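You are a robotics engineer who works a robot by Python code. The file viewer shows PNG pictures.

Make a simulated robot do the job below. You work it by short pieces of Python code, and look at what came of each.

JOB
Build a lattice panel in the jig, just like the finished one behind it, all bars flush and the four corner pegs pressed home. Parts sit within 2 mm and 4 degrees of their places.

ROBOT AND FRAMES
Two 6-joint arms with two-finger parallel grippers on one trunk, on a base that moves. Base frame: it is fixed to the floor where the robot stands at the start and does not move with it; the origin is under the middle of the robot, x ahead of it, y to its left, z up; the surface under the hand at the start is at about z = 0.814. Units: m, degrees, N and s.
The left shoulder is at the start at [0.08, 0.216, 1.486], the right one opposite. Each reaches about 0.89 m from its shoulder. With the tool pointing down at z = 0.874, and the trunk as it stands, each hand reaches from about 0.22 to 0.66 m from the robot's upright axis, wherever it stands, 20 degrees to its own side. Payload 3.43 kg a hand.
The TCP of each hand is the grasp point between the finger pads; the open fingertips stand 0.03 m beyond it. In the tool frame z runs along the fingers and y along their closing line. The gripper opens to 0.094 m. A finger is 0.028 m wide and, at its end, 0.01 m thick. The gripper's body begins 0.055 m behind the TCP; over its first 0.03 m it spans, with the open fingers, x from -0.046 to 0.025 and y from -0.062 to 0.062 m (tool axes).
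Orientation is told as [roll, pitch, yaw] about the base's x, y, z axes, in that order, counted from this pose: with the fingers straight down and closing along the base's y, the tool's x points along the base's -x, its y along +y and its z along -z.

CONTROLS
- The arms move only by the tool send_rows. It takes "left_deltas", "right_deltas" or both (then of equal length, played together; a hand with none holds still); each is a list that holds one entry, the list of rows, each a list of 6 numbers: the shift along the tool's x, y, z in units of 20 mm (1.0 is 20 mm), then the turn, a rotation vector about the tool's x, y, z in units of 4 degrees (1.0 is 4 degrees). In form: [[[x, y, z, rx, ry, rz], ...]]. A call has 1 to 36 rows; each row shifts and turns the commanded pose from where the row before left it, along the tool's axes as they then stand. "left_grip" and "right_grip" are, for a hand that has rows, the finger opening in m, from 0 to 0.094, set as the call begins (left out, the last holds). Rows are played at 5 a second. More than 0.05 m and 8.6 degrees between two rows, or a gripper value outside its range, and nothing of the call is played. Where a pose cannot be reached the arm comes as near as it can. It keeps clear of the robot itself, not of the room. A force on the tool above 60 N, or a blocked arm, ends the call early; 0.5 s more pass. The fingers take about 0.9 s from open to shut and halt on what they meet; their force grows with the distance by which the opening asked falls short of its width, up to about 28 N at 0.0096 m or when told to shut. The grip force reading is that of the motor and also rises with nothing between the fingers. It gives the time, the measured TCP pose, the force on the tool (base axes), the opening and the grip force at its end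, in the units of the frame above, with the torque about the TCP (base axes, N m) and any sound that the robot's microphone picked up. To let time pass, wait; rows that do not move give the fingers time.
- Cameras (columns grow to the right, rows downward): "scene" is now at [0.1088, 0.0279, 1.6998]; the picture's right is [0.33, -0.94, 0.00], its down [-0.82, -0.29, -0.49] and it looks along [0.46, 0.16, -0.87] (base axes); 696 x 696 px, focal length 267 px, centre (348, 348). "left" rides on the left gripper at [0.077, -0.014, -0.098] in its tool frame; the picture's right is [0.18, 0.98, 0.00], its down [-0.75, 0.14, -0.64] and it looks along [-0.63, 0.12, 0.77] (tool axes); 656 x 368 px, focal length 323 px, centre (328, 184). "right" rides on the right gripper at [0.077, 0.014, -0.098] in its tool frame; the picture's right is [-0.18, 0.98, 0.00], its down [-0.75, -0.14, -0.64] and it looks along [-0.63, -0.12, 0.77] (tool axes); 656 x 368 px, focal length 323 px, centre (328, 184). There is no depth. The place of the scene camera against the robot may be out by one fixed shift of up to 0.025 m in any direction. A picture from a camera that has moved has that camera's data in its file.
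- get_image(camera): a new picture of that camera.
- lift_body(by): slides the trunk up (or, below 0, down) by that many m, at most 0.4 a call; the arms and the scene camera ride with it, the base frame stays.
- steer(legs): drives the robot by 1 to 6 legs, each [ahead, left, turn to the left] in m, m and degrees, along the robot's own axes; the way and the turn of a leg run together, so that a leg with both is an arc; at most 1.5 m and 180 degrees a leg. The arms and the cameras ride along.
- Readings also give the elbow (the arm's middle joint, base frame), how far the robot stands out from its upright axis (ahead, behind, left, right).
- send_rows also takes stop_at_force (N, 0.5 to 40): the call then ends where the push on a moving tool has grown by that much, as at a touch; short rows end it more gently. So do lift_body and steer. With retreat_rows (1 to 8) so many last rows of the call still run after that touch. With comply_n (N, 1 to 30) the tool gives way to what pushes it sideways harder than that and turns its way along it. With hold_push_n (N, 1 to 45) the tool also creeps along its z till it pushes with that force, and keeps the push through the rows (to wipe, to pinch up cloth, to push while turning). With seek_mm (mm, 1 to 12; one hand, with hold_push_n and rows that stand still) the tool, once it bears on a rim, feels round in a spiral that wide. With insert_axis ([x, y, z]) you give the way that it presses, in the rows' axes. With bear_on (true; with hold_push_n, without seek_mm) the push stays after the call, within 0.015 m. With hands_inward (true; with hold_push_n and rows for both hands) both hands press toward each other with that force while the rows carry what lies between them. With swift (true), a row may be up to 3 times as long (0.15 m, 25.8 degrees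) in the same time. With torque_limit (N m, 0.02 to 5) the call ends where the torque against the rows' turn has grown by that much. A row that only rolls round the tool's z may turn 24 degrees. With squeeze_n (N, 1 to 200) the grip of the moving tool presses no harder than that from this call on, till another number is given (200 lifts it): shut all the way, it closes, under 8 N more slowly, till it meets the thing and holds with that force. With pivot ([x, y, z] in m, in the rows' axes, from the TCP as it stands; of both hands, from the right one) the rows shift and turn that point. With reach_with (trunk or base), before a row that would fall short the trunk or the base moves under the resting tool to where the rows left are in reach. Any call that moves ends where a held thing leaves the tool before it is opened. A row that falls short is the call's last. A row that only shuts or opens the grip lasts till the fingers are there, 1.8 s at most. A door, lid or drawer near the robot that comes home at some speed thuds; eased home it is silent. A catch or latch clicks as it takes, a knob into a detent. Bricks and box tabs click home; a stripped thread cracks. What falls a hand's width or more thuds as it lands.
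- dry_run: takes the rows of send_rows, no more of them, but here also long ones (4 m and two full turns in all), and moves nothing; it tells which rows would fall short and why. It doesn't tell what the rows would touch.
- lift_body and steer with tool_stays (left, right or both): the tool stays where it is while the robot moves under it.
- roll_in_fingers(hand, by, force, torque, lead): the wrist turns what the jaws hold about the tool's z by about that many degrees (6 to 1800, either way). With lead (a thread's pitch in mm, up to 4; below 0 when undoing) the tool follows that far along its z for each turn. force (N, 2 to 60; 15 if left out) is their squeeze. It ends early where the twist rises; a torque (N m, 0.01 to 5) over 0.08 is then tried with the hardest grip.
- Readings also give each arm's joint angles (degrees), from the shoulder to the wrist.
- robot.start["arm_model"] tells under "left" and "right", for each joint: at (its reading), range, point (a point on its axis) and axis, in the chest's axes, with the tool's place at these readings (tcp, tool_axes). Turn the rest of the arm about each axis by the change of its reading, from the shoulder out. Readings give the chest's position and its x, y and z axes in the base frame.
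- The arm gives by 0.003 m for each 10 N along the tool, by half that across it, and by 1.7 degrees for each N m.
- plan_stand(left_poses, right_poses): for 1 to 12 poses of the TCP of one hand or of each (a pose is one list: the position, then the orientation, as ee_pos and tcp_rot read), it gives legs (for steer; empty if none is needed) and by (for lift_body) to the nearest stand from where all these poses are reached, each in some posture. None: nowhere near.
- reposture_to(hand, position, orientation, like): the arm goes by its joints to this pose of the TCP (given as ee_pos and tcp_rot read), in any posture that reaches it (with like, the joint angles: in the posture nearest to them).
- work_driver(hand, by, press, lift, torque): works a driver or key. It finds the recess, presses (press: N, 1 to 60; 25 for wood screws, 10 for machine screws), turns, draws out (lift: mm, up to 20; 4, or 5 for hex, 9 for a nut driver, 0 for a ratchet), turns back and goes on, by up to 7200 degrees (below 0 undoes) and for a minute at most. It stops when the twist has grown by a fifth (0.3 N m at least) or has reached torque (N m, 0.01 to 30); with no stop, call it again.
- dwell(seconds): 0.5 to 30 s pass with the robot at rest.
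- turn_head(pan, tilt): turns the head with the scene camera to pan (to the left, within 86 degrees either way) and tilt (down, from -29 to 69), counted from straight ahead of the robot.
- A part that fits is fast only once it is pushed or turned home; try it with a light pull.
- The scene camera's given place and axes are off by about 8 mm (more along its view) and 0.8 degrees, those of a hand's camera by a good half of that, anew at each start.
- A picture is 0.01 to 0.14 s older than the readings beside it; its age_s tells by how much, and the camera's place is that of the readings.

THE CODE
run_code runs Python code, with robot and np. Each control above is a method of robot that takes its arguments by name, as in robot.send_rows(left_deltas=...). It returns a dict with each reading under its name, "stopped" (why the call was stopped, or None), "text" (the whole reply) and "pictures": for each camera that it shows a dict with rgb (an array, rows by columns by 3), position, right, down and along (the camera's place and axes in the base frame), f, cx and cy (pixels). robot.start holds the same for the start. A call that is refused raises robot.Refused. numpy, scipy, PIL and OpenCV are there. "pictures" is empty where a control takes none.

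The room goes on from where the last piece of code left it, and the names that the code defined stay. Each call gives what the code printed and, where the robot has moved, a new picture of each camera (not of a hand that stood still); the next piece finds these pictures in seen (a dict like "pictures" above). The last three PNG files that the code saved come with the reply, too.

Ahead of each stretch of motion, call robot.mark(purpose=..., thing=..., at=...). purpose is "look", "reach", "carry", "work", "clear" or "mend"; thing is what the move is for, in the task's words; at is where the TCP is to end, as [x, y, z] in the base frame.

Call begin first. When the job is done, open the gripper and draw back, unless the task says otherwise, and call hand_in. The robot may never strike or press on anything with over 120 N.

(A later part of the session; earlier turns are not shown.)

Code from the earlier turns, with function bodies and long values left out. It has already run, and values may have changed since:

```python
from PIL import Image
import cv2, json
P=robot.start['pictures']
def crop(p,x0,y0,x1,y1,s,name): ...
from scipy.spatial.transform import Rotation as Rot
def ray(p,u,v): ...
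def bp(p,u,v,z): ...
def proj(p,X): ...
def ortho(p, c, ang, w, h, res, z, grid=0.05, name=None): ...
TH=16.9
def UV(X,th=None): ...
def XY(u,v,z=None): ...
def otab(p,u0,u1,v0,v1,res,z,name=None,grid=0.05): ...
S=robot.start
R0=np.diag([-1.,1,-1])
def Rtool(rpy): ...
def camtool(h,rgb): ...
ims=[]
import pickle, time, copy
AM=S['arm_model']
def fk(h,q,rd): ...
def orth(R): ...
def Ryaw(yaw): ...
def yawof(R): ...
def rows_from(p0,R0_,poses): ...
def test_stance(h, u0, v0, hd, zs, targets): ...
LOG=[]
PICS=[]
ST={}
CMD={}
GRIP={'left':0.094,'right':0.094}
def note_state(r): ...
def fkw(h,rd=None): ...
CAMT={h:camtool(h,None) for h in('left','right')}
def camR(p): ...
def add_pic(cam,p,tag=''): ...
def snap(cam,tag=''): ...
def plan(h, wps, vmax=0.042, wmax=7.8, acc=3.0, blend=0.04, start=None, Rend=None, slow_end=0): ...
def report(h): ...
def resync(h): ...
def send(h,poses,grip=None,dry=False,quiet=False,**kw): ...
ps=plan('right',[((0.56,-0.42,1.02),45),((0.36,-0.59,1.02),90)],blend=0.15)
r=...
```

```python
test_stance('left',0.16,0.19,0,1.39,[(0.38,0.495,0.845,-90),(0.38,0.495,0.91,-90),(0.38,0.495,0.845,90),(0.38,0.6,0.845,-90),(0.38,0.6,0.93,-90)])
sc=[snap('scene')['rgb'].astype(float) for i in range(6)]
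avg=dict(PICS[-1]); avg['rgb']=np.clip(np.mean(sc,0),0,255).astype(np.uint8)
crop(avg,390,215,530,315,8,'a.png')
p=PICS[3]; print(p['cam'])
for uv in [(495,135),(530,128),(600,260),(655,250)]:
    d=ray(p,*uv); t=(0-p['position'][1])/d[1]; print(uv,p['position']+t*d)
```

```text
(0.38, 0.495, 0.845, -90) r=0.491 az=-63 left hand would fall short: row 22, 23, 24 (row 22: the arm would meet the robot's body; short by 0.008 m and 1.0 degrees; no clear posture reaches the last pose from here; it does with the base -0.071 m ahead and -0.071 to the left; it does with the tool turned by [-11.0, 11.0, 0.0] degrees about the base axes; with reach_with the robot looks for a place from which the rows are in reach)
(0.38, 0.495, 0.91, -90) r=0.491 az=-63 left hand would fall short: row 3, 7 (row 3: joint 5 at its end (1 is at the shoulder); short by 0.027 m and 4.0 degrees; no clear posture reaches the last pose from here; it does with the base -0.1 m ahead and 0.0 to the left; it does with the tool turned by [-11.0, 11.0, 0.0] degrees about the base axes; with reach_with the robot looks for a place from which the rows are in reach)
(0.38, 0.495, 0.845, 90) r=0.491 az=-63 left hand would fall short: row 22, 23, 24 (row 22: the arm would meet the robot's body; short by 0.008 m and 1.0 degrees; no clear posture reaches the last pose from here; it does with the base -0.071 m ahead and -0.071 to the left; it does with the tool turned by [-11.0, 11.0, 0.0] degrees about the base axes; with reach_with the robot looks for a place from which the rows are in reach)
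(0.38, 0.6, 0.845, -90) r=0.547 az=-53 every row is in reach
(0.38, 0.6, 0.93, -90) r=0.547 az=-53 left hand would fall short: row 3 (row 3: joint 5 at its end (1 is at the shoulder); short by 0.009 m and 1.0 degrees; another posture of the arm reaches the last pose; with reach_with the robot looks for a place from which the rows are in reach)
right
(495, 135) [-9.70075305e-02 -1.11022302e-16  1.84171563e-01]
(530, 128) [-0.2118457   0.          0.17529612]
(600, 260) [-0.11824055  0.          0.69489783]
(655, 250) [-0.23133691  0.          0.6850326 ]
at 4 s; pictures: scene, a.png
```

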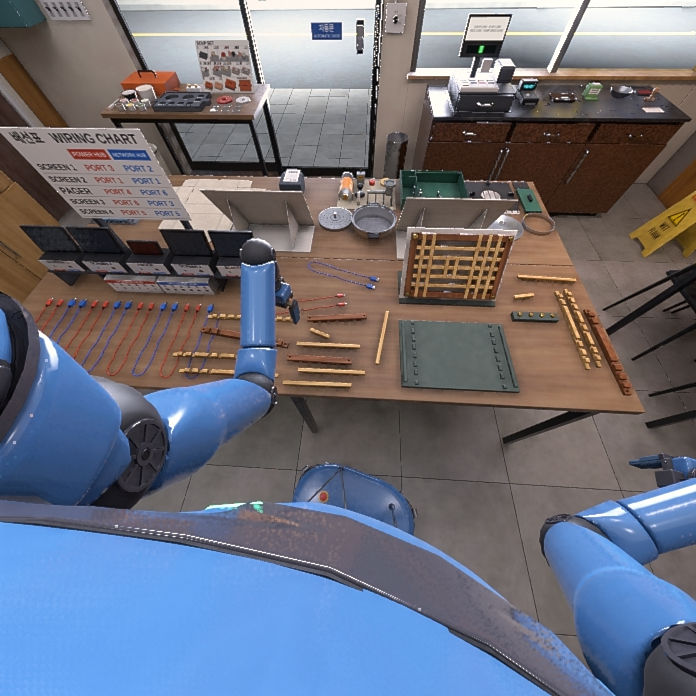

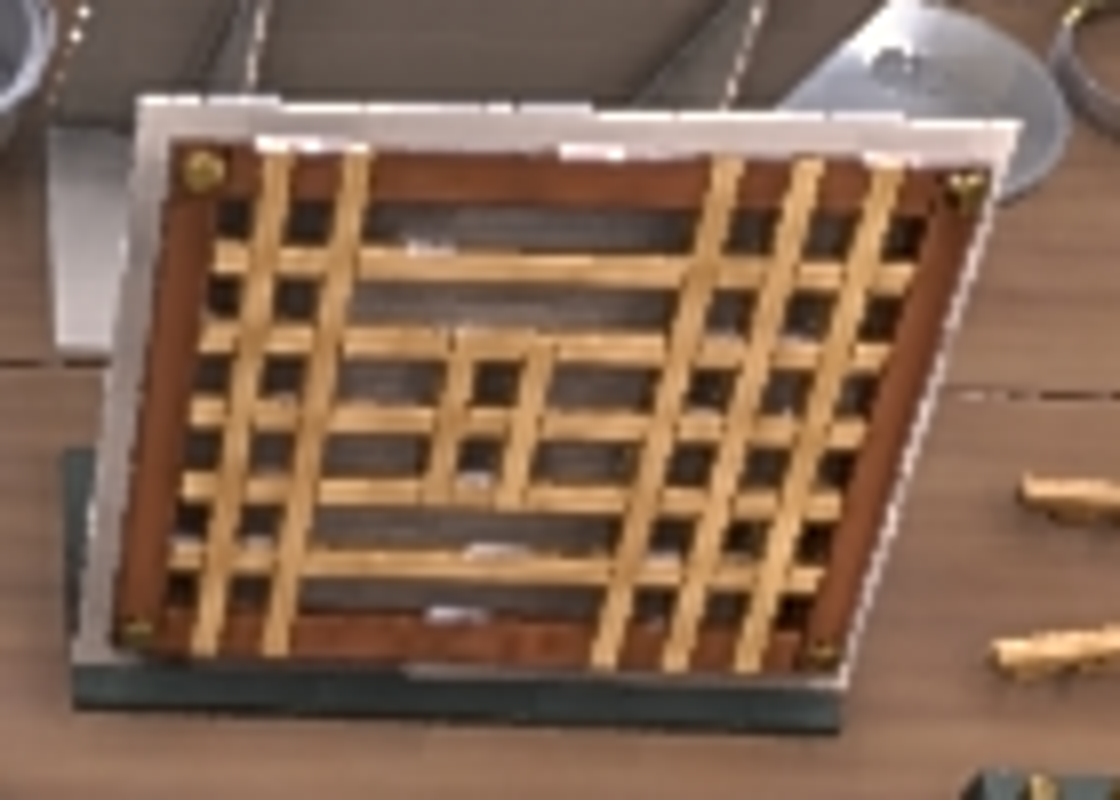

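```python
robot.mark(purpose='reach',thing='long bars left of the jig',at=[0.683,0.302,0.949])
r=robot.steer(legs=[[0.172,-0.08,0]]); note_state(r); print(r['stopped'],ST['robot x, y, heading'],ST['chest position'],r['pictures'].keys())
for h in('left','right'): resync(h); report(h)
for c in('scene','left','right'): snap(c,'L_high')
r=robot.lift_body(by=-0.10); note_state(r); print(r['stopped'],ST['robot x, y, heading'],ST['chest position'],ST['chest axes'])
for h in('left','right'): resync(h); report(h)
for c in('scene','left','right'): snap(c,'L_low')
print([(p['id'],p['cam'],p['tag']) for p in PICS])
```

```text
None [0.1681, -0.0779, 0.6] [0.1727, -0.081, 1.4863] dict_keys([])
left t=6.5 cmd uvz [-0.0942  0.739   1.0488] yaw -16.51 | ee-cmd [-0.3 -0.4  0.4] fk-cmd [ 0.3  0.4 -0.4] rot [0. 0. 0.] F [-0.2, 0.1, 0.4] T [-0.03, -0.01, -0.03] w 0.0941 0.0 q [21.2, 19.7, 0.0, 94.4, 0.0, -114.1, -21.2] chest [0.1727, -0.081, 1.4863] stop: None
right t=6.5 cmd uvz [0.7938 0.3184 1.0189] yaw 73.61 | ee-cmd [0.1 0.1 0.4] fk-cmd [-0.1 -0.1 -0.4] rot [0. 0. 0.] F [-0.2, -0.5, -0.7] T [0.01, 0.0, 0.02] w 0.0939 0.1 q [53.2, 19.2, 0.0, 89.7, 0.1, -109.0, -143.3] chest [0.1727, -0.081, 1.4863] stop: None
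None [0.1679, -0.0778, 0.6] [0.1698, -0.0796, 1.3862] [[1.0, 0.0068, -0.0001], [-0.0068, 1.0, 0.0], [0.0001, 0.0, 1.0]]
left t=8.2 cmd uvz [-0.0956  0.7379  0.9492] yaw -16.50 | ee-cmd [ 0.1  0.2 -0.7] fk-cmd [-0.1 -0.2  0.7] rot [0. 0. 0.] F [0.0, -0.1, 0.8] T [0.0, 0.02, 0.01] w 0.0941 0.0 q [21.1, 19.8, 0.0, 94.5, 0.0, -114.3, -21.1] chest [0.1698, -0.0796, 1.3862] stop: None
right t=8.2 cmd uvz [0.7927 0.3182 0.9201] yaw 73.72 | ee-cmd [ 0.9  0.  -0.4] fk-cmd [-0.9 -0.   0.4] rot [0. 0. 0.] F [0.6, 0.4, -1.3] T [0.01, -0.01, -0.01] w 0.0939 0.0 q [53.1, 19.3, 0.0, 89.8, 0.1, -109.1, -143.3] chest [0.1698, -0.0796, 1.3862] stop: None
[(0, 'scene', 'start'), (1, 'right', 'start'), (2, 'left', 'start'), (3, 'right', 'park0'), (4, 'scene', 'park0'), (5, 'scene', ''), (6, 'scene', ''), (7, 'scene', ''), (8, 'scene', ''), (9, 'scene', ''), (10, 'scene', ''), (11, 'scene', 'L_high'), (12, 'left', 'L_high'), (13, 'right', 'L_high'), (14, 'scene', 'L_low'), (15, 'left', 'L_low'), (16, 'right', 'L_low')]
at 8 s; pictures: scene, right, left
```

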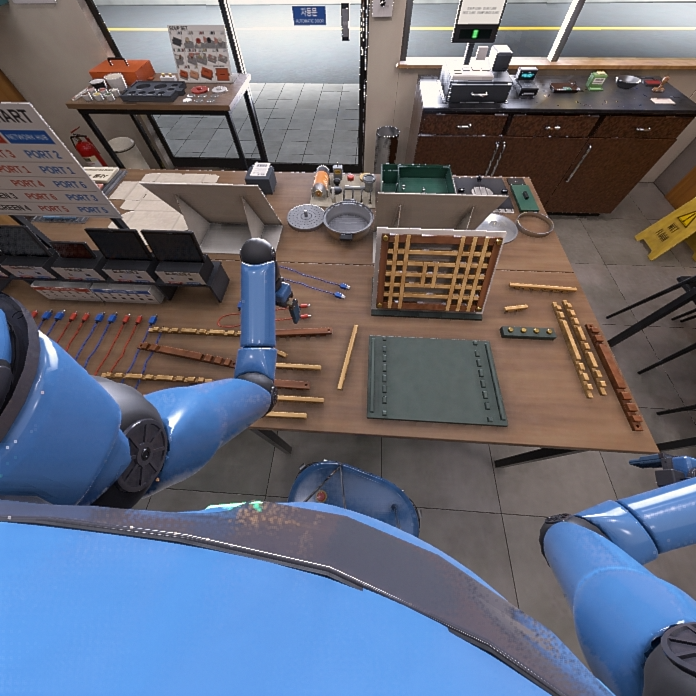

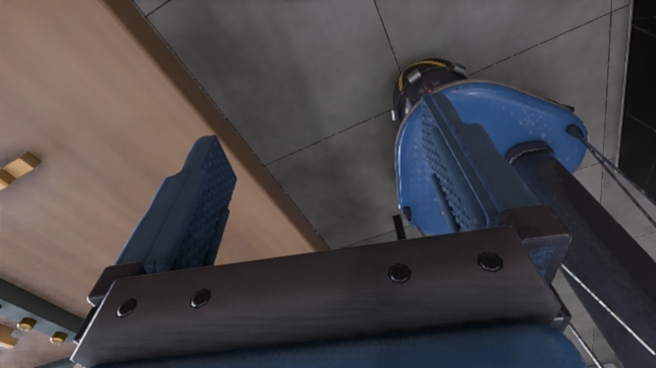

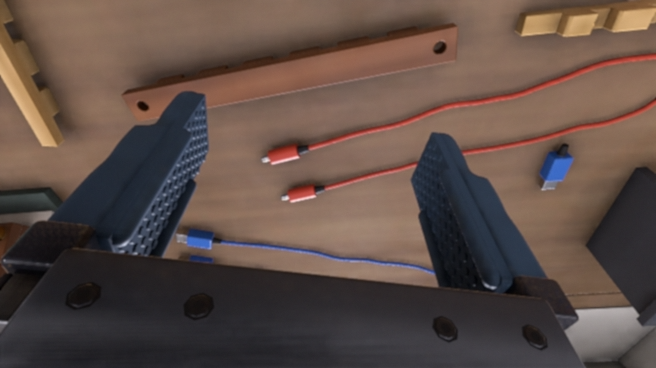

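```python
for p in PICS:
    if p['cam']=='scene': print(p['id'],p['position'],p['right'],p['st']['chest position'])
a=otab(PICS[14],-0.75,0.15,0.42,0.82,0.0007,0.82)
b=otab(PICS[11],-0.75,0.15,0.42,0.82,0.0007,0.82)
c=otab(PICS[4],-0.75,0.15,0.42,0.82,0.0007,0.82)
Image.fromarray(np.vstack([a,b,c])).save('a.png')
Image.fromarray(np.vstack([cv2.resize(PICS[i]['rgb'],None,fx=2,fy=2,interpolation=cv2.INTER_CUBIC) for i in (12,15)])).save('b.png')
crop(PICS[15],440,0,656,90,6,'c.png')
```

```text
0 [0.1088 0.0279 1.6998] [ 0.3336 -0.9427  0.    ] [-0.0001, -0.001, 1.486]
4 [0.1088 0.0276 1.6998] [ 3.337e-01 -9.427e-01 -2.000e-04] [-0.0001, -0.0012, 1.486]
5 [0.1088 0.0276 1.6998] [ 3.337e-01 -9.427e-01 -2.000e-04] [-0.0001, -0.0012, 1.486]
6 [0.1088 0.0276 1.6998] [ 3.337e-01 -9.427e-01 -2.000e-04] [-0.0001, -0.0012, 1.486]
7 [0.1088 0.0276 1.6998] [ 3.337e-01 -9.427e-01 -2.000e-04] [-0.0001, -0.0012, 1.486]
8 [0.1088 0.0276 1.6998] [ 3.337e-01 -9.427e-01 -2.000e-04] [-0.0001, -0.0012, 1.486]
9 [0.1088 0.0276 1.6998] [ 3.337e-01 -9.427e-01 -2.000e-04] [-0.0001, -0.0012, 1.486]
10 [0.1088 0.0276 1.6998] [ 3.337e-01 -9.427e-01 -2.000e-04] [-0.0001, -0.0012, 1.486]
11 [ 0.2805 -0.0524  1.6997] [ 0.3399 -0.9404 -0.001 ] [0.1727, -0.081, 1.4863]
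14 [ 0.2785 -0.0515  1.5995] [ 3.400e-01 -9.404e-01 -1.000e-04] [0.1698, -0.0796, 1.3862]
at 8 s; pictures: a.png, b.png, c.png
```

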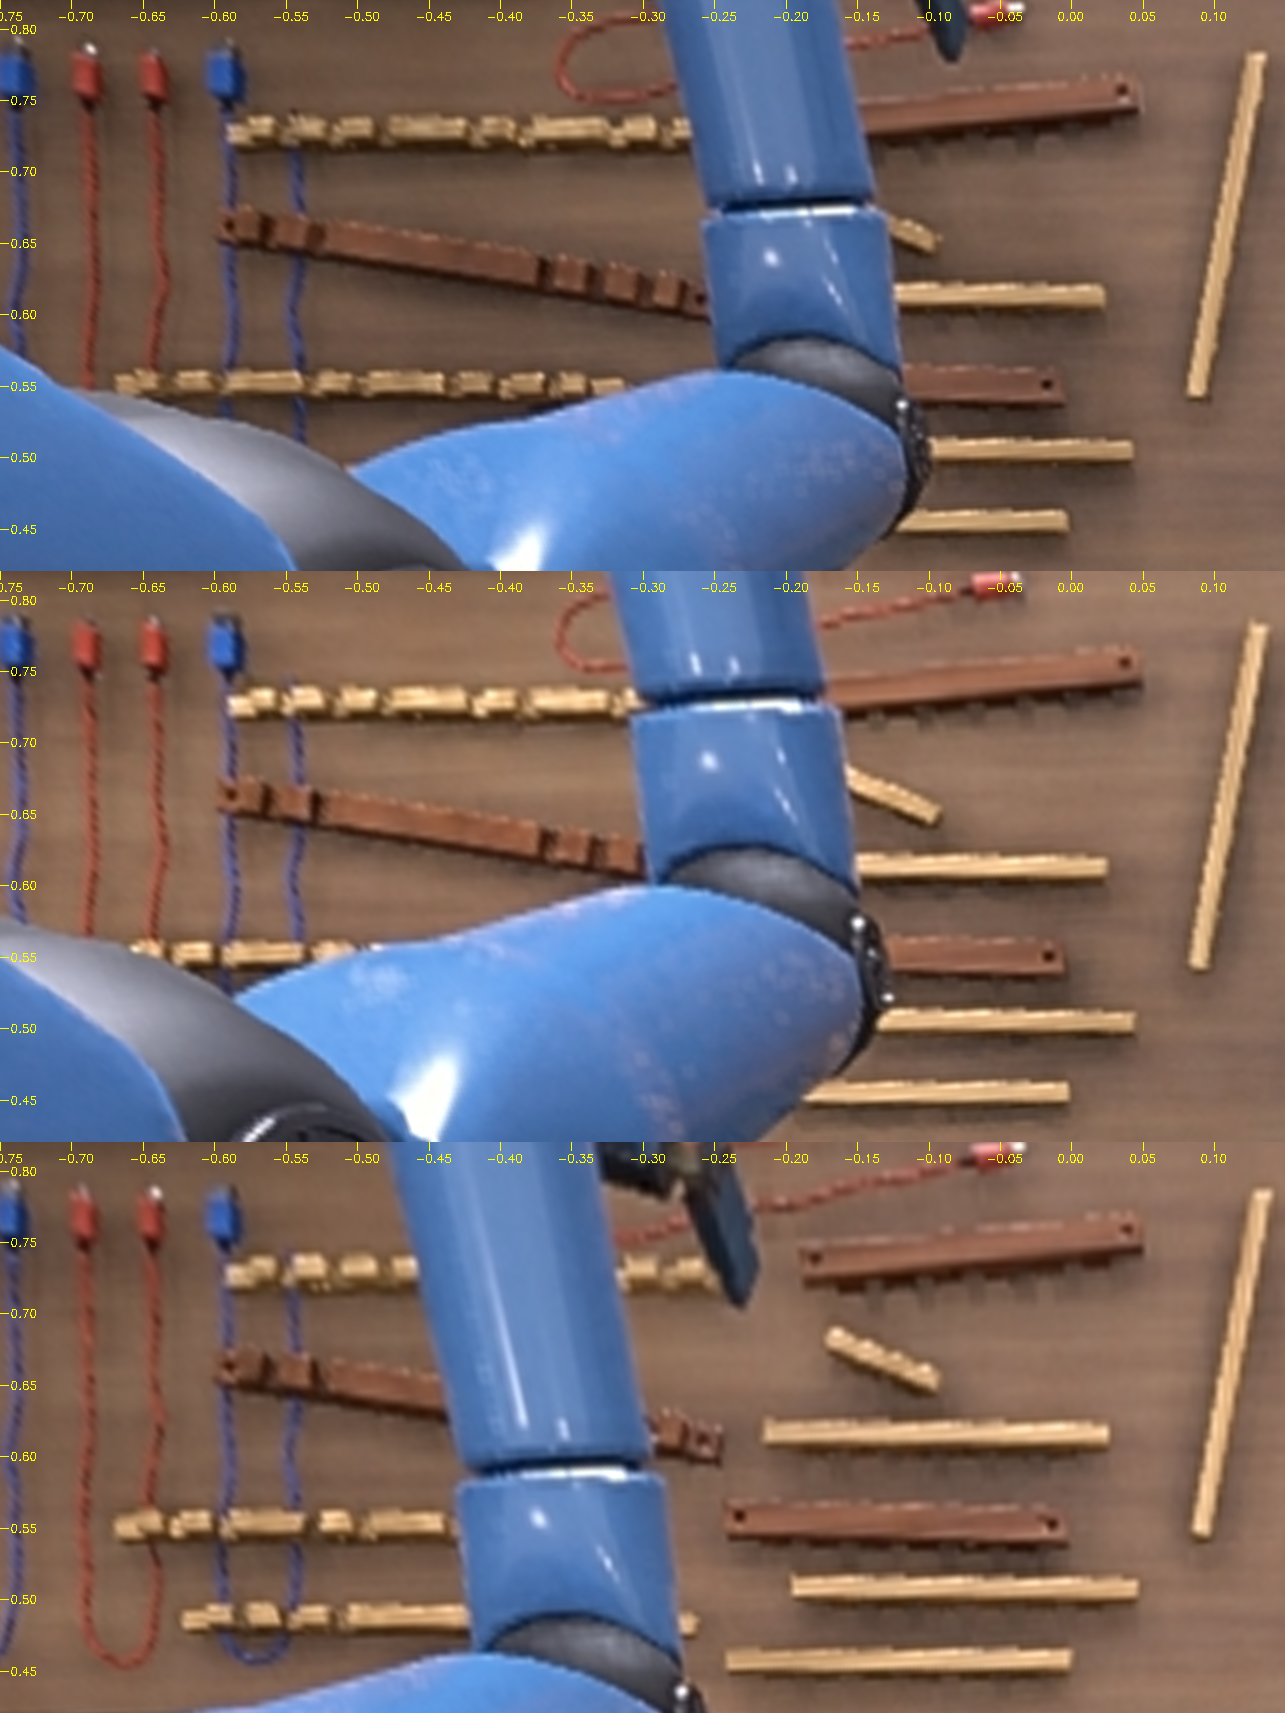

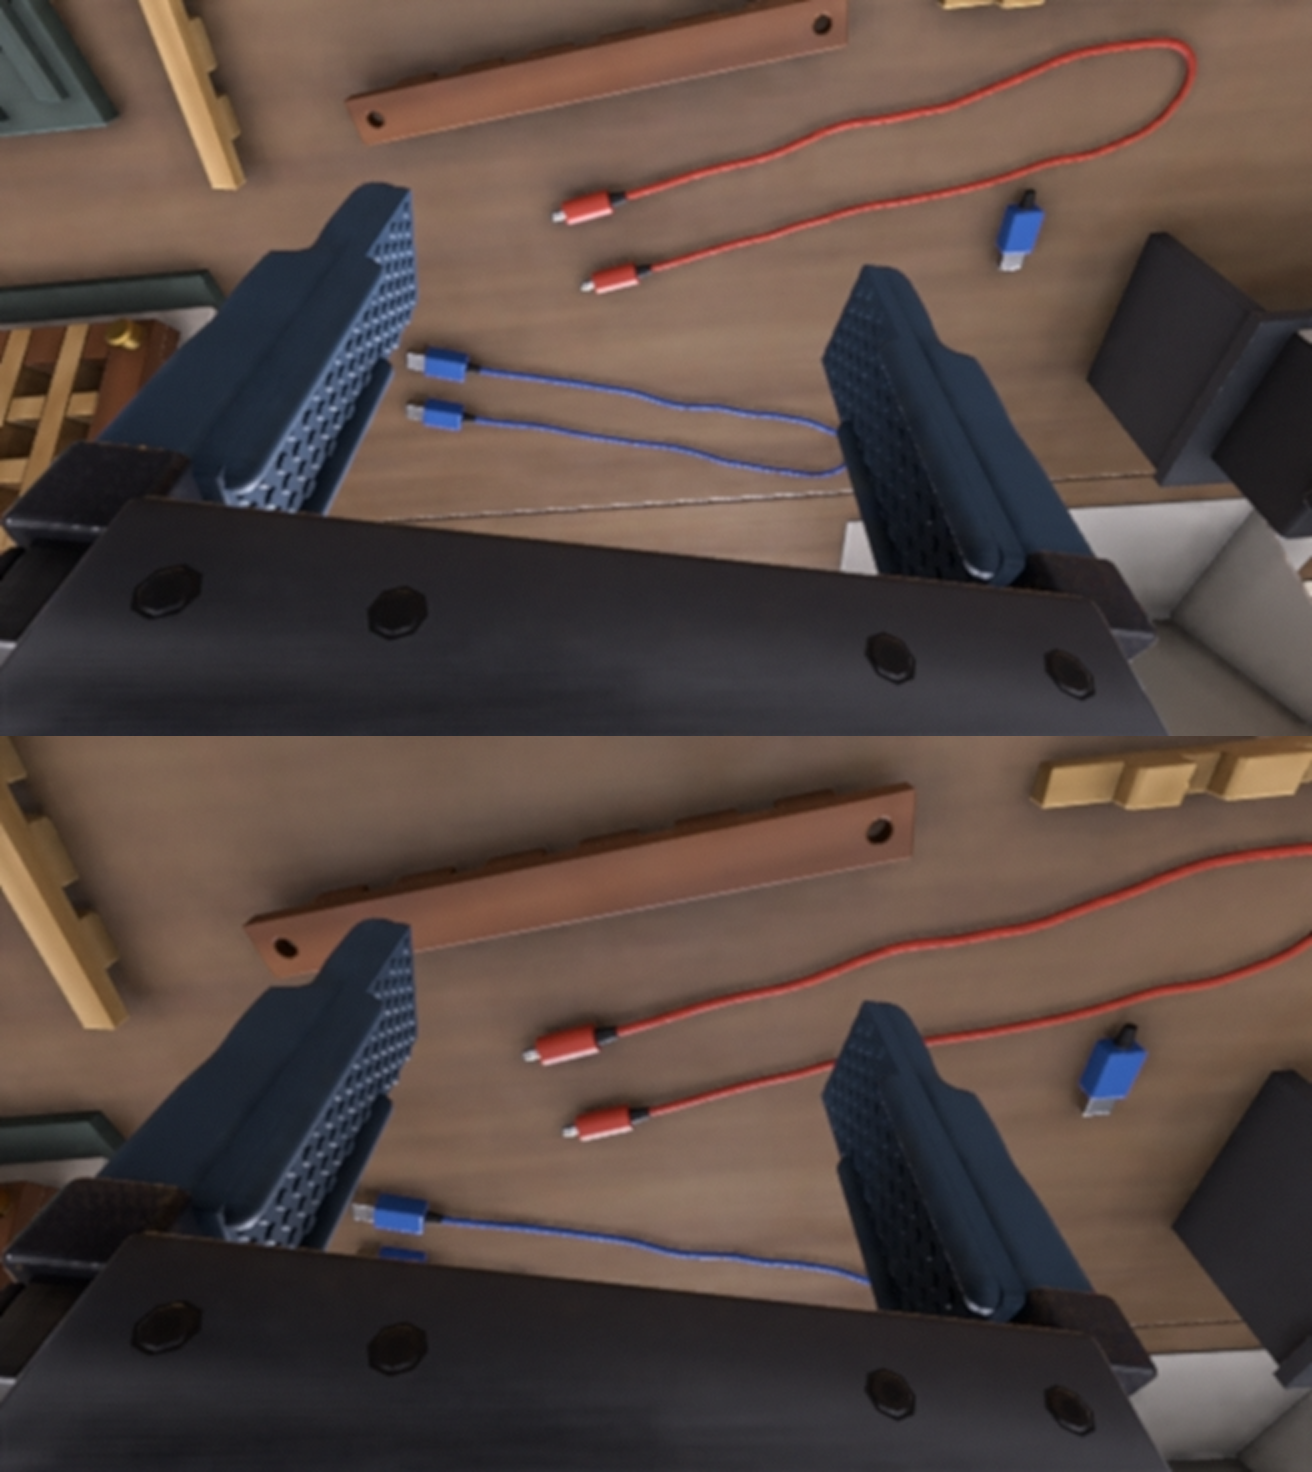

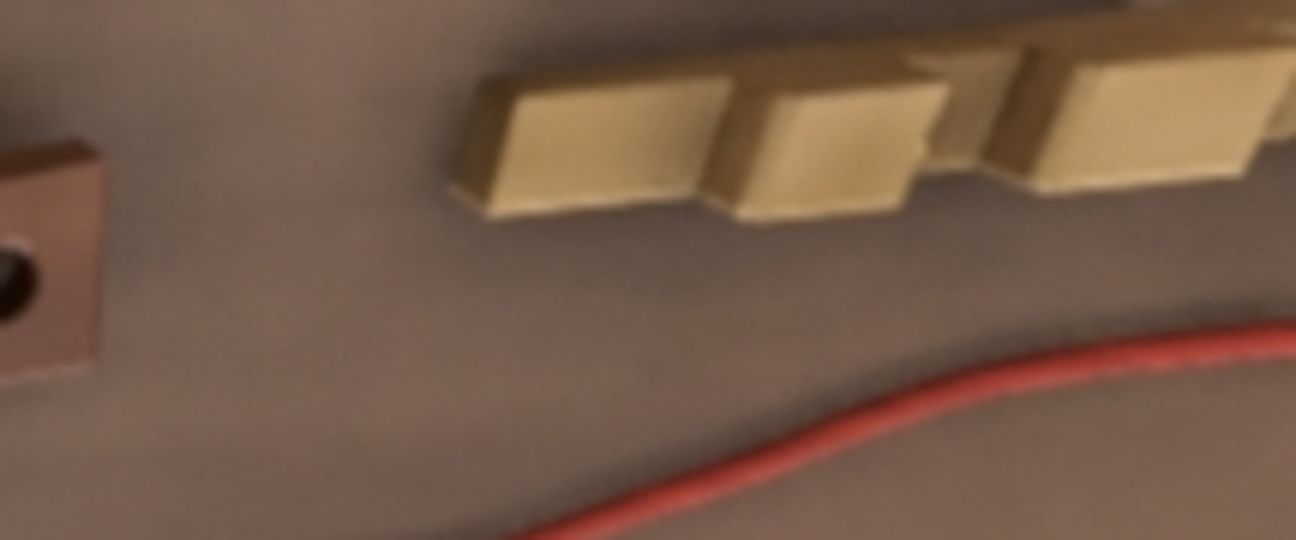

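```python
src=r'''
from scipy.optimize import least_squares
from scipy.ndimage import map_coordinates, gaussian_filter
# everything below is in the table frame T: (u,v,z), right handed
aT=np.radians(TH); RT=np.array([[np.sin(aT),-np.cos(aT),0],[np.cos(aT),np.sin(aT),0],[0,0,1]])  # base->table
PAR={};SIG={};MU={}
def par(n,v,s):
    PAR[n]=float(v);MU[n]=float(v);SIG[n]=s
for h in('left','right'):
    for a in 'xyz': par(h+'.t'+a,0,0.004); par(h+'.r'+a,0,np.radians(0.45))
for a in 'xyz': par('scene.t'+a,0,0.012); par('scene.r'+a,0,np.radians(0.8))
par('zt',0.808,0.01);par('w',0.013,0.002);par('wd',0.022,0.002);par('H',0.018,0.004);par('L',0.358,0.01);par('Lc',0.238,0.01)
par('ch',0.0015,0.0005);par('cl',0.0005,0.0003);par('pv',0.0345,0.002);par('fw',0.028,0.0005);par('fz',0.03,0.0005);par('fo',0.0,0.0005)
for i,x in enumerate([-0.134,-0.099,-0.035,0.0,0.064,0.098,0.133]): par('n%d'%i,x,0.005)
par('jt',0.008,0.003);par('jL',0.40,0.02);par('jW',0.28,0.02);par('bx',0.15,0.01);par('bw',0.012,0.002);par('bh',0.006,0.002);par('jc',0.0005,0.0004);par('bc',0.0015,0.0007)
par('sw',0.008,0.003);par('sh',0.006,0.002);par('sL',0.24,0.02);par('bo',0.012,0.003);par('sc',0.0007,0.0005)
def rv(v):
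    v=np.asarray(v,float);t=np.sqrt(v@v)
    if t<1e-12: return np.eye(3)
    k=v/t;K=np.array([[0,-k[2],k[1]],[k[2],0,-k[0]],[-k[1],k[0],0]]);return np.eye(3)+np.sin(t)*K+(1-np.cos(t))*K@K
def rz(a): c,s=np.cos(a),np.sin(a); return np.array([[c,-s,0],[s,c,0],[0,0,1.]])
def g3(Q,n): return np.array([Q[n+'x'],Q[n+'y'],Q[n+'z']])
RC0={h:orth(np.stack([CAMT[h]['right'],CAMT[h]['down'],CAMT[h]['along']],1)) for h in CAMT}
def prep(p,chest=None):
    c=p['cam'];i=p['id']
    if c=='scene': p['R']=RT@camR(p);p['p']=RT@p['position'];s=0.0012
    else:
        Rt=camR(p)@RC0[c].T; e=np.array(p['st'][c+'_ee_pos']); pc=p['position']-Rt@CAMT[c]['position']
        pf,Rf=fkw(c,p['st'])
        if chest is not None: pf=pf-np.array(p['st']['chest position'])+chest; pos=0.3*e+0.15*pc+0.55*pf; s=0.0004
        else: pos=0.55*e+0.28*pc+0.17*pf; s=0.0005
        p['R']=RT@Rt;p['p']=RT@pos
    for a in 'xyz': par('p%d.t%s'%(i,a),0,s);par('p%d.r%s'%(i,a),0,np.radians(0.03))
    p['g']=np.stack([gaussian_filter(p['rgb'][...,k].astype(float),0.6) for k in range(3)])
    p.setdefault('objs',[]);p.setdefault('pts',[]);p.setdefault('meas',{});p.setdefault('mask',None)
def toolpose(p,Q=PAR):
    n='p%d.'%p['id']; return p['p']+g3(Q,n+'t'), rv(g3(Q,n+'r'))@p['R']
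def campose(p,Q=PAR):
    t,R=toolpose(p,Q);c=p['cam']
    if c=='scene': return t+g3(Q,'scene.t'),R@rv(g3(Q,'scene.r'))
    return t+R@(CAMT[c]['position']+g3(Q,c+'.t')), R@RC0[c]@rv(g3(Q,c+'.r'))
def pj(p,X,cp):
    Y=(X-cp[0])@cp[1]; z=np.maximum(Y[...,2],1e-4)
    return np.stack([p['cx']-0.5+p['f']*Y[...,0]/z,p['cy']-0.5+p['f']*Y[...,1]/z],-1)
def unpj(p,u,v,z,Q=PAR):
    c,R=campose(p,Q);d=R@np.array([(u+0.5-p['cx'])/p['f'],(v+0.5-p['cy'])/p['f'],1]);return c+d*(z-c[2])/d[2]
def cal(p):
    c,R=campose(p);R=RT.T@R
    return dict(rgb=p['rgb'],position=RT.T@c,right=R[:,0],down=R[:,1],along=R[:,2],f=p['f'],cx=p['cx']-0.5,cy=p['cy']-0.5)
def rowsv(Q): f=Q['Lc']/2-Q['wd']/2; return [-f,-2*Q['pv'],-Q['pv'],0,Q['pv'],2*Q['pv'],f]
def shape(kind,Q):
    # returns edges (n,2,3) and boxes (m,2,3) in the part's frame, origin in the middle of its underside
    E=[];B=[]
    if kind=='jig':
        a,b,t=Q['jL']/2,Q['jW']/2,Q['jt']
        def box(x0,x1,y0,y1,z0,z1,cy=0,cx=0,bottom=True):
            B.append([[x0,y0,z0],[x1,y1,z1-0.6*max(cx,cy)]])
            for y,s in((y0,1),(y1,-1)):
                E.append([[x0,y,z1-cy],[x1,y,z1-cy]]);E.append([[x0,y,z0],[x1,y,z0]])
            for x in(x0,x1):
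                E.append([[x,y0+cy,z1-(cx if x*np.sign(x)<Q['L']/2+0.003 else 0)],[x,y1-cy,z1-(cx if x*np.sign(x)<Q['L']/2+0.003 else 0)]]);E.append([[x,y0,z0],[x,y1,z0]])
        box(-a,a,-b,b,-t,0)
        r=rowsv(Q);ws=[Q['wd']]+[Q['w']]*5+[Q['wd']]
        lo=[r[0]-ws[0]/2-Q['jc']-Q['bo']]+[r[i]+ws[i]/2+Q['jc'] for i in range(7)]
        hi=[r[i]-ws[i]/2-Q['jc'] for i in range(7)]+[r[6]+ws[6]/2+Q['jc']+Q['bo']]
        for s in(-1,1):
            for y0,y1 in zip(lo,hi): box(s*Q['bx']-Q['bw']/2,s*Q['bx']+Q['bw']/2,y0,y1,0,Q['bh'],cy=Q['bc'])
            x0=Q['L']/2+Q['sc'];x1=x0+Q['sw']
            box(*((x0,x1) if s>0 else(-x1,-x0)),-Q['sL']/2,Q['sL']/2,0,Q['sh'],cx=Q['bc'])
        return np.array(E),np.array(B)
    H=Q['H'];c=Q['ch'];cl=Q['cl']/2
    w=Q['wd'] if kind[0]=='d' else Q['w'];hw=Q['w']/2+cl
    if kind in('dlong','plain','mid'):
        L=Q['L'];ns=[Q['n%d'%i] for i in(range(7) if kind=='mid' else(0,1,4,5,6))];e=Q['wd']+cl
    elif kind in('dcross','cross'): L=Q['Lc'];ns=rowsv(Q)[1:6];e=Q['wd']+cl
    else: L=2*Q['pv']+Q['w'];ns=[0];e=Q['w']+cl
    a=[-L/2+e]+[n+hw for n in ns];b=[n-hw for n in ns]+[L/2-e]
    pr=[(-L/2,0),(-L/2,H/2)]
    for x0,x1 in zip(a,b):
        pr+=[(x0,H/2),(x0,H-c),(x0+c,H),(x1-c,H),(x1,H-c),(x1,H/2)];B.append([[x0+0.3*c,-w/2,H/2],[x1-0.3*c,w/2,H-0.3*c]])
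    pr+=[(L/2,H/2),(L/2,0)];B.append([[-L/2,-w/2,0],[L/2,w/2,H/2]])
    for i in range(len(pr)):
        (x0,z0),(x1,z1)=pr[i],pr[(i+1)%len(pr)]
        for y in(-w/2,w/2): E.append([[x0,y,z0],[x1,y,z1]])
        E.append([[x0,-w/2,z0],[x0,w/2,z0]])
    E=np.array(E);B=np.array(B)
    if kind in('dcross','cross','short'): E[...,2]=H-E[...,2];B[...,2]=(H-B[...,2])[:,::-1]
    return E,B
OBJ={}
def newobj(n,kind,u,v,yaw,frame='table',z=0,s=0.01,sy=3,sz=1e-5,st=1e-5):
    OBJ[n]=dict(kind=kind,frame=frame)
    par(n+'.x',u,s);par(n+'.y',v,s);par(n+'.z',z,sz);par(n+'.a',np.radians(yaw),np.radians(sy));par(n+'.b',0,st);par(n+'.c',0,st)
def objpose(n,p=None,Q=PAR):
    o=OBJ[n];t=g3(Q,n+'.');R=rz(Q[n+'.a'])@rv([Q[n+'.c'],Q[n+'.b'],0])
    if o['frame']=='table': return t+[0,0,Q['zt']+(Q['jt'] if o['kind']=='jig' else 0)],R
    if o['frame']=='tool':
        tp,tR=toolpose(p,Q);tR=tR@np.diag([-1.,1,-1]);return tp+tR@t,tR@R
    tp,tR=objpose(o['frame'],p,Q);return tp+tR@t,tR@R
def gripboxes(p):
    w=p['st'][p['cam']+'_gripper_width']/2
    return np.array([[[-0.0155,w-0.0003,-0.06],[0.0155,w+0.0115,0.0312]],[[-0.0155,-w-0.0115,-0.06],[0.0155,-w+0.0003,0.0312]],
      [[-0.017,w-0.001,-0.06],[0.017,w+0.0135,0.012]],[[-0.017,-w-0.0135,-0.06],[0.017,-w+0.001,0.012]],
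      [[-0.017,w,-0.06],[0.017,w+0.019,-0.004]],[[-0.017,-w-0.019,-0.06],[0.017,-w,-0.004]],
      [[-0.05,-0.068,-0.13],[0.017,0.068,-0.052]]])
def blocked(c,X,t,R,B,eps):
    c=(c-t)@R;X=(X-t)@R;d=X-c;d=np.where(np.abs(d)<1e-12,1e-12,d)
    t0=(B[None,:,0]+eps-c)/d[:,None];t1=(B[None,:,1]-eps-c)/d[:,None]
    a=np.minimum(t0,t1).max(2);b=np.maximum(t0,t1).min(2)
    return ((a<b)&(a<1)&(b>0)).any(1)
def samples(p,n,step=2.5,minlen=5):
    cp=campose(p);E,B=shape(OBJ[n]['kind'],PAR);t,R=objpose(n,p);W=E@R.T+t
    ei=[];tt=[]
    for i,e in enumerate(W):
        l3=np.linalg.norm(e[1]-e[0])
        if l3<0.003: continue
        s=np.linspace(0,1,max(3,int(l3/0.0005)));X=e[0]+s[:,None]*(e[1]-e[0]);ok=(X-cp[0])@cp[1][:,2]>0.04
        if ok.sum()<3: continue
        s=s[ok];q=pj(p,X[ok],cp);l=np.concatenate([[0],np.cumsum(np.linalg.norm(np.diff(q,axis=0),axis=1))])
        if l[-1]<minlen: continue
        k=np.linspace(2,l[-1]-2,min(400,max(1,int((l[-1]-4)/step)+1))) if l[-1]>6.5 else np.array([l[-1]/2])
        tt+=list(np.interp(k,l,s));ei+=[i]*len(k)
    ei=np.array(ei,int);tt=np.array(tt)
    if not len(ei): return ei,tt,np.zeros((0,2)),np.zeros((0,2))
    X=W[ei,0]+tt[:,None]*(W[ei,1]-W[ei,0]);q=pj(p,X,cp);Hh,Ww=p['rgb'].shape[:2]
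    ok=(q[:,0]>3)&(q[:,0]<Ww-4)&(q[:,1]>3)&(q[:,1]<Hh-4)
    ei,tt,X,q=ei[ok],tt[ok],X[ok],q[ok];ok=np.ones(len(ei),bool)
    for m in p['objs']:
        ok&=~blocked(cp[0],X,*objpose(m,p),shape(OBJ[m]['kind'],PAR)[1],0.00005 if m==n else(0.0002 if OBJ[m]['kind']=='jig' else -0.0002))
    if p['cam']!='scene': ok&=~blocked(cp[0],X,*toolpose(p),gripboxes(p),0)
    if p['mask'] is not None: ok&=~p['mask'][q[:,1].round().astype(int),q[:,0].round().astype(int)]
    ei,tt,X,q=ei[ok],tt[ok],X[ok],q[ok]
    d=pj(p,X+1e-3*(W[ei,1]-W[ei,0]),cp)-q;d/=np.linalg.norm(d,axis=1,keepdims=True)+1e-12
    return ei,tt,q,np.stack([-d[:,1],d[:,0]],1)
def measure(p,rng=3.0,thr=2.0,only=None,sep=2.2):
    al={n:samples(p,n) for n in p['objs']}
    if not al: return
    Qa=np.concatenate([a[2] for a in al.values()]);Na=np.concatenate([a[3] for a in al.values()])
    from scipy.spatial import cKDTree
    if not len(Qa): p['meas']={};return
    tr=cKDTree(Qa);p['meas']={}
    for n,(ei,tt,q,nn) in al.items():
        if not len(ei) or (only and n not in only): continue
        lo=np.full(len(ei),-rng);hi=np.full(len(ei),rng);ok=np.ones(len(ei),bool)
        for i,js in enumerate(tr.query_ball_point(q,2*rng+2)):
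            js=np.array(js);dd=Qa[js]-q[i];s=dd@nn[i];al_=np.abs(dd@np.array([nn[i,1],-nn[i,0]]))
            m=(np.abs(Na[js]@nn[i])>0.8)&(al_<2)&(np.abs(s)>0.35);s=s[m]
            if len(s):
                if np.abs(s).min()<sep: ok[i]=False
                if (s>0).any(): hi[i]=min(rng,s[s>0].min()/2+0.3)
                if (s<0).any(): lo[i]=max(-rng,s[s<0].max()/2-0.3)
        s=np.arange(-rng-1.5,rng+1.51,0.25);tg=np.stack([nn[:,1],-nn[:,0]],1);I=0
        for o in(-1,0,1):
            Y=q[:,None]+s[None,:,None]*nn[:,None]+o*tg[:,None]
            I=I+np.stack([map_coordinates(p['g'][k],[Y[...,1],Y[...,0]],order=1,mode='nearest') for k in range(3)],-1)/3
        G=np.linalg.norm(I[:,4:]-I[:,:-4],axis=2)/np.sqrt(3);s2=s[2:-2]
        pk=np.zeros_like(G,bool);pk[:,1:-1]=(G[:,1:-1]>=G[:,:-2])&(G[:,1:-1]>G[:,2:])
        Gm=np.where(pk&(s2[None]>=lo[:,None])&(s2[None]<=hi[:,None]),G,0);j=np.clip(Gm.argmax(1),2,G.shape[1]-3);r=np.arange(len(j))
        g0=G[r,j];a=G[r,j-2];b=G[r,j+2];off=s2[j]+0.5*np.clip(0.5*(a-b)/np.minimum(a-2*g0+b,-1e-6),-0.5,0.5)
        ok&=Gm.max(1)>thr
        cnt=np.bincount(ei[ok],minlength=ei.max()+1)[ei]
        wt=np.clip(g0/8,0.3,1)/np.sqrt(np.maximum(1,cnt/8))
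        p['meas'][n]=(ei[ok],tt[ok],(q+off[:,None]*nn)[ok],nn[ok],wt[ok])
def resid(p,Q,cache):
    cp=campose(p,Q);out=[]
    for n,(ei,tt,m,nn,wt) in p['meas'].items():
        k=OBJ[n]['kind']
        if k not in cache: cache[k]=shape(k,Q)[0]
        E=cache[k];t,R=objpose(n,p,Q);X=(E[ei,0]+tt[:,None]*(E[ei,1]-E[ei,0]))@R.T+t
        out.append(((pj(p,X,cp)-m)*nn).sum(1)*wt/0.5)
    for f,uv,s in p['pts']: out.append((pj(p,f(p,Q),cp)-uv)/s)
    return np.concatenate(out) if out else np.zeros(0)
DIMS=['w','wd','H','L','Lc','ch','cl','pv']+['n%d'%i for i in range(7)]
JDIMS=['jt','jL','jW','bx','bw','bh','jc','bc','sw','sh','sL','bo','sc']
def expand(free):
    out=[]
    for f in free: out+=[n for n in PAR if (n.startswith(f) if f.endswith('.') else n==f)]
    return [n for n in dict.fromkeys(out) if SIG[n]>2e-5]
COV={}
def solve(pics,free,it=6,verbose=True):
    names=expand(list(free));sg=np.array([SIG[n] for n in names])
    own={'p%d'%p['id']:p for p in pics}
    for k in range(it):
        cache={};r0=[resid(p,PAR,cache) for p in pics];off=np.cumsum([0]+[len(r) for r in r0]);J=np.zeros((off[-1],len(names)))
        for j,n in enumerate(names):
            Q=dict(PAR);Q[n]+=1e-6;pre=n.split('.')[0];c2=cache if '.' in n else {}
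            for i,p in enumerate(pics):
                if '.' in n and not(pre=='p%d'%p['id'] or pre==p['cam'] or pre in p['meas'] or any(OBJ[m]['frame']==pre for m in p['meas']) or (p['pts'] and pre not in own and pre not in('left','right','scene'))): continue
                J[off[i]:off[i+1],j]=(resid(p,Q,c2)-r0[i])/1e-6*sg[j]
        r=np.concatenate(r0);x0=np.array([PAR[n]-MU[n] for n in names])/sg;dx=np.zeros(len(names))
        for _ in range(5):
            e=r+J@dx;w=1/(1+(e/1.5)**2) if (k or _) else 1/np.sqrt(1+(e/1.5)**2)
            A=J.T@(J*w[:,None])+np.eye(len(names));dx=-np.linalg.solve(A,J.T@(w*r)+x0)
        for n,d in zip(names,dx*sg): PAR[n]+=d
        if np.abs(dx).max()<0.01: break
    sd=np.sqrt(np.diag(np.linalg.inv(A)))*sg
    COV.update(zip(names,sd))
    if verbose: print('fit n=%d med|r|=%.2f'%(len(r),np.median(np.abs(r+J@dx))),[(p['id'],round(float(np.median(np.abs(x))),2)) for p,x in zip(pics,r0) if len(x)][-12:])
def pp(pics): return ['p%d.'%p['id'] for p in pics]
def fit(pics,free,rngs=(6,3,2),thr=2.0,remeasure=None):
    for i,g in enumerate(rngs):
        for p in (remeasure if remeasure is not None else pics): measure(p,g,thr)
        solve(pics,free,it=3,verbose=i==len(rngs)-1)
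def show(*fs):
    for f in fs:
        ns=expand([f]) if isinstance(f,str) else expand(f)
        print(' '.join('%s=%.2f(%.2f)'%(n,PAR[n]*k,COV.get(n,0)*k) for n in ns for k in [57.296 if '.' in n and n.split('.')[1] in('a','b','c','rx','ry','rz') else 1000]))
def overlay(p,name=None,s=2,box=None,gamma=0.8,meas=True):
    im=cv2.resize((255*(p['rgb']/255.)**gamma).astype(np.uint8),None,fx=s,fy=s,interpolation=cv2.INTER_CUBIC)
    f=lambda q:tuple(int(x) for x in np.round(((q+0.5)*s-0.5)))
    for n in p['objs']:
        for q in samples(p,n,step=2.0,minlen=3)[2]: x,y=f(q);im[y,x]=(0,255,0);im[y,min(x+1,im.shape[1]-1)]=(0,255,0)
    if meas:
        for n,m in p['meas'].items():
            for q in m[2]:
                x,y=f(q)
                if 0<=y<im.shape[0] and 0<=x<im.shape[1]: im[y,x]=(255,0,0)
    for fn,uv,_ in p['pts']: cv2.circle(im,f(pj(p,fn(p,PAR),campose(p))),3,(0,255,0),1);cv2.circle(im,f(np.array(uv)),1,(255,0,0),-1)
    if box: im=im[box[1]*s:box[3]*s,box[0]*s:box[2]*s]
    if name: Image.fromarray(im).save(name)
    return im
def tipf(sx,sy):
    def f(p,Q):
        t,R=toolpose(p,Q);return t+R@np.array([sx*Q['fw']/2,sy*(p['st'][p['cam']+'_gripper_width']/2+Q['fo']),Q['fz']])
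    return f
def zoom(p,uvs,name,r=14,s=10,gamma=0.7):
    ims=[]
    for (u,v) in uvs:
        u=int(round(u));v=int(round(v));a=np.pad(p['rgb'],((r,r),(r,r),(0,0)))[v:v+2*r+1,u:u+2*r+1]
        a=cv2.resize((255*(a/255.)**gamma).astype(np.uint8),None,fx=s,fy=s,interpolation=cv2.INTER_CUBIC)
        for k in range(-10,11,5):
            c=(r+k)*s+s//2;cv2.line(a,(c,0),(c,8),(255,255,0),1);cv2.line(a,(0,c),(8,c),(255,255,0),1)
        c=r*s+s//2;cv2.circle(a,(c,c),1,(255,0,0),-1);cv2.putText(a,'%d,%d'%(u,v),(12,22),0,0.5,(255,255,0),1);ims.append(a)
    while len(ims)%4: ims.append(np.zeros_like(ims[0]))
    Image.fromarray(np.vstack([np.hstack(ims[i:i+4]) for i in range(0,len(ims),4)])).save(name)
'''
open('vis.py','w').write(src); exec(src)
for i in (1,2,3,12,13,15,16):
    p=PICS[i];prep(p);pf,Rf=fkw(p['cam'],p['st'])
    print(i,p['cam'],np.round(np.degrees(Rot.from_matrix(RT.T@p['R']@Rf.T).as_rotvec()),3),np.round((RT.T@p['p']-pf)*1e3,1))
zoom(PICS[12],[(205,94),(208,155),(432,133),(411,180)],'a.png')
zoom(PICS[1],[(215,135),(236,179),(421,96),(422,150)],'b.png')
```

```text
1 right [-0.011 -0.027 -0.006] [ 0.2  0.8 -0.3]
2 left [ 0.018  0.018 -0.122] [0.2 0.6 0.2]
3 right [ 0.044 -0.112 -0.068] [0.  0.7 0.4]
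12 left [ 0.07  -0.022  0.013] [-0.1 -0.3  0.2]
13 right [ 0.013 -0.01   0.06 ] [-0.2  0.   0.4]
15 left [ 0.019 -0.179  0.012] [ 0.1  0.1 -0.8]
16 right [ 0.037 -0.042  0.017] [ 0.9 -0.1 -0.7]
at 8 s; pictures: a.png, b.png
```

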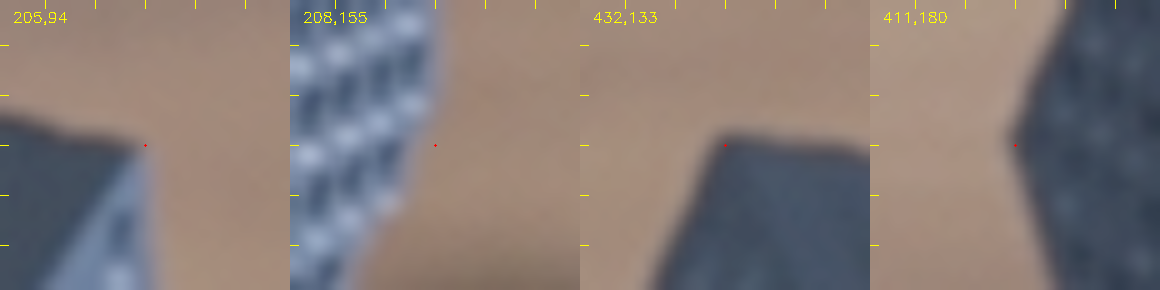

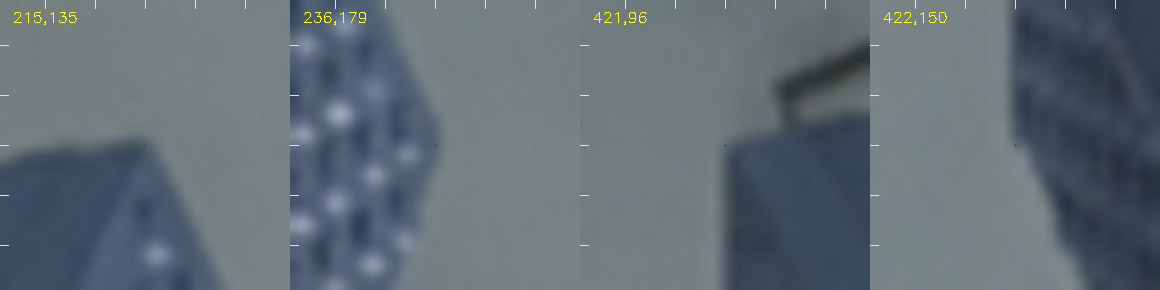

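```python
PICS[12]['pts']=[(tipf(1,-1),np.array([205.3,94.0]),0.5),(tipf(-1,-1),np.array([208.3,149]),1.5),(tipf(1,1),np.array([431.3,131.3]),0.5),(tipf(-1,1),np.array([410.2,179.3]),0.7)]
PICS[1]['pts']=[(tipf(1,-1),np.array([215.3,134.3]),0.5),(tipf(-1,-1),np.array([236.5,178]),0.7),(tipf(1,1),np.array([420.8,96]),0.5),(tipf(-1,1),np.array([420.8,149]),1.2)]
solve([PICS[12],PICS[1]],['left.','right.','fw','fz','fo'],it=10)
show('left.','right.',['fw','fz','fo'])
for i in(12,1): print(np.round(resid(PICS[i],PAR,{}),1))
# triangulate holes of the far dark cross bar
def tri(obs):
    A=np.zeros((3,3));b=np.zeros(3)
    for i,(u,v) in obs:
        p=PICS[i];c,R=campose(p);d=R@np.array([(u+0.5-p['cx'])/p['f'],(v+0.5-p['cy'])/p['f'],1]);d/=np.linalg.norm(d)
        M=np.eye(3)-np.outer(d,d);A+=M;b+=M@c
    X=np.linalg.solve(A,b);return X,[np.round(pj(PICS[i],X,campose(PICS[i]))-uv,1) for i,uv in obs]
print(tri([(12,(411,12)),(15,(439.5,47.5)),(2,(301.5,152))]))
print(tri([(12,(187.5,59.5)),(15,(142.5,105.5))]))
print(tri([(12,(510,115)),(15,(556.5,167)),(2,(399,210))]))
for i,uvs,z in [(2,[(364,38),(352,25),(80,68),(318,41),(211,89),(287,107),(347,135)],0.826),(1,[(40,90),(498,139),(224,244),(541,151)],0.815),(12,[(107,93),(72,0)],0.826)]:
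    for uv in uvs: print(i,uv,np.round(unpj(PICS[i],*uv,z),4))
```

```text
fit n=16 med|r|=0.37 [(12, 0.3), (1, 0.46)]
left.tx=-0.62(1.09) left.rx=-0.02(0.41) left.ty=3.94(1.13) left.ry=0.02(0.41) left.tz=6.63(1.28) left.rz=0.23(0.18)
right.tx=3.88(1.18) right.rx=0.11(0.41) right.ty=4.46(1.19) right.ry=-0.02(0.41) right.tz=-3.35(1.39) right.rz=0.63(0.20)
fw=27.34(0.32) fz=29.95(0.49) fo=0.40(0.41)
[ 0.2 -0.3  0.4  0.9  0.1 -0.2 -0.7  0.3]
[-0.4 -1.3  0.3  0.4  0.   0.8  0.5 -0.6]
(array([-0.17521457,  0.73856484,  0.81749058]), [array([-0.1, -0.4]), array([-0. ,  0.5]), array([0.1, 0. ])])
(array([0.04187655, 0.75825228, 0.81587841]), [array([-0.4, -0.3]), array([0.5, 0.4])])
(array([-0.29652454,  0.86066714,  0.80710447]), [array([-0.1, -0.4]), array([0. , 0.9]), array([ 0. , -0.3])])
2 (364, 38) [-0.2544  0.6146  0.826 ]
2 (352, 25) [-0.2442  0.6023  0.826 ]
2 (80, 68) [0.0213 0.6108 0.826 ]
2 (318, 41) [-0.212   0.6124  0.826 ]
2 (211, 89) [-0.0978  0.6461  0.826 ]
2 (287, 107) [-0.1707  0.6745  0.826 ]
2 (347, 135) [-0.2312  0.716   0.826 ]
1 (40, 90) [0.5735 0.4646 0.815 ]
1 (498, 139) [0.1821 0.739  0.815 ]
1 (224, 244) [0.5664 0.7357 0.815 ]
1 (541, 151) [0.1412 0.7791 0.815 ]
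12 (107, 93) [0.1317 0.7794 0.826 ]
12 (72, 0) [0.116  0.6966 0.826 ]
at 8 s; pictures: none, as the robot has not moved
```

```python
par('zt',0.80,0.008)
def from2(n,kind,p,uv1,uv2,z):
    a=unpj(p,*uv1,z);b=unpj(p,*uv2,z);c=(a+b)/2
    newobj(n,kind,c[0],c[1],np.degrees(np.arctan2(*(b-a)[1::-1]))); print(n,np.round(c,4),round(np.degrees(PAR[n+'.a']),1),round(np.linalg.norm(b-a),4))
from2('K1','dcross',PICS[15],(439.5,47.5),(142.5,105.5),0.817)
from2('X1','cross',PICS[2],(318,49),(82,73),0.817)
from2('S1','short',PICS[2],(286,113),(209,96),0.817)
a=unpj(PICS[2],364,38,0.809);print(a); ang=np.radians(-8.7); newobj('D1','dlong',a[0]-0.168*np.cos(ang),a[1]-0.168*np.sin(ang),-8.7)
a=unpj(PICS[2],348,140,0.809);print(a); newobj('A','mid',a[0]-0.179,a[1],180)
a=unpj(PICS[15],52,146,0.817);b=unpj(PICS[2],2,45,0.817);print(a,b);d=(a-b)/np.linalg.norm(a-b);c=a-0.119*d;newobj('X2','cross',c[0],c[1],np.degrees(np.arctan2(d[1],d[0])))
for i in(2,12,15): PICS[i]['objs']=['K1','X1','S1','D1','A','X2']
Image.fromarray(np.vstack([overlay(PICS[i],box=(0,0,656,200)) for i in(2,12,15)])).save('a.png')
```

```text
K1 [-0.067   0.7479  0.817 ] 5.0 0.2175
X1 [-0.0905  0.6203  0.817 ] -0.9 0.2401
S1 [-0.1279  0.6713  0.817 ] -20.5 0.0825
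[-0.25573978  0.61954105  0.809     ]
[-0.23191657  0.73347161  0.809     ]
[0.13213622 0.78396395 0.817     ] [0.08913217 0.58416765 0.817     ]
at 8 s; pictures: a.png
```

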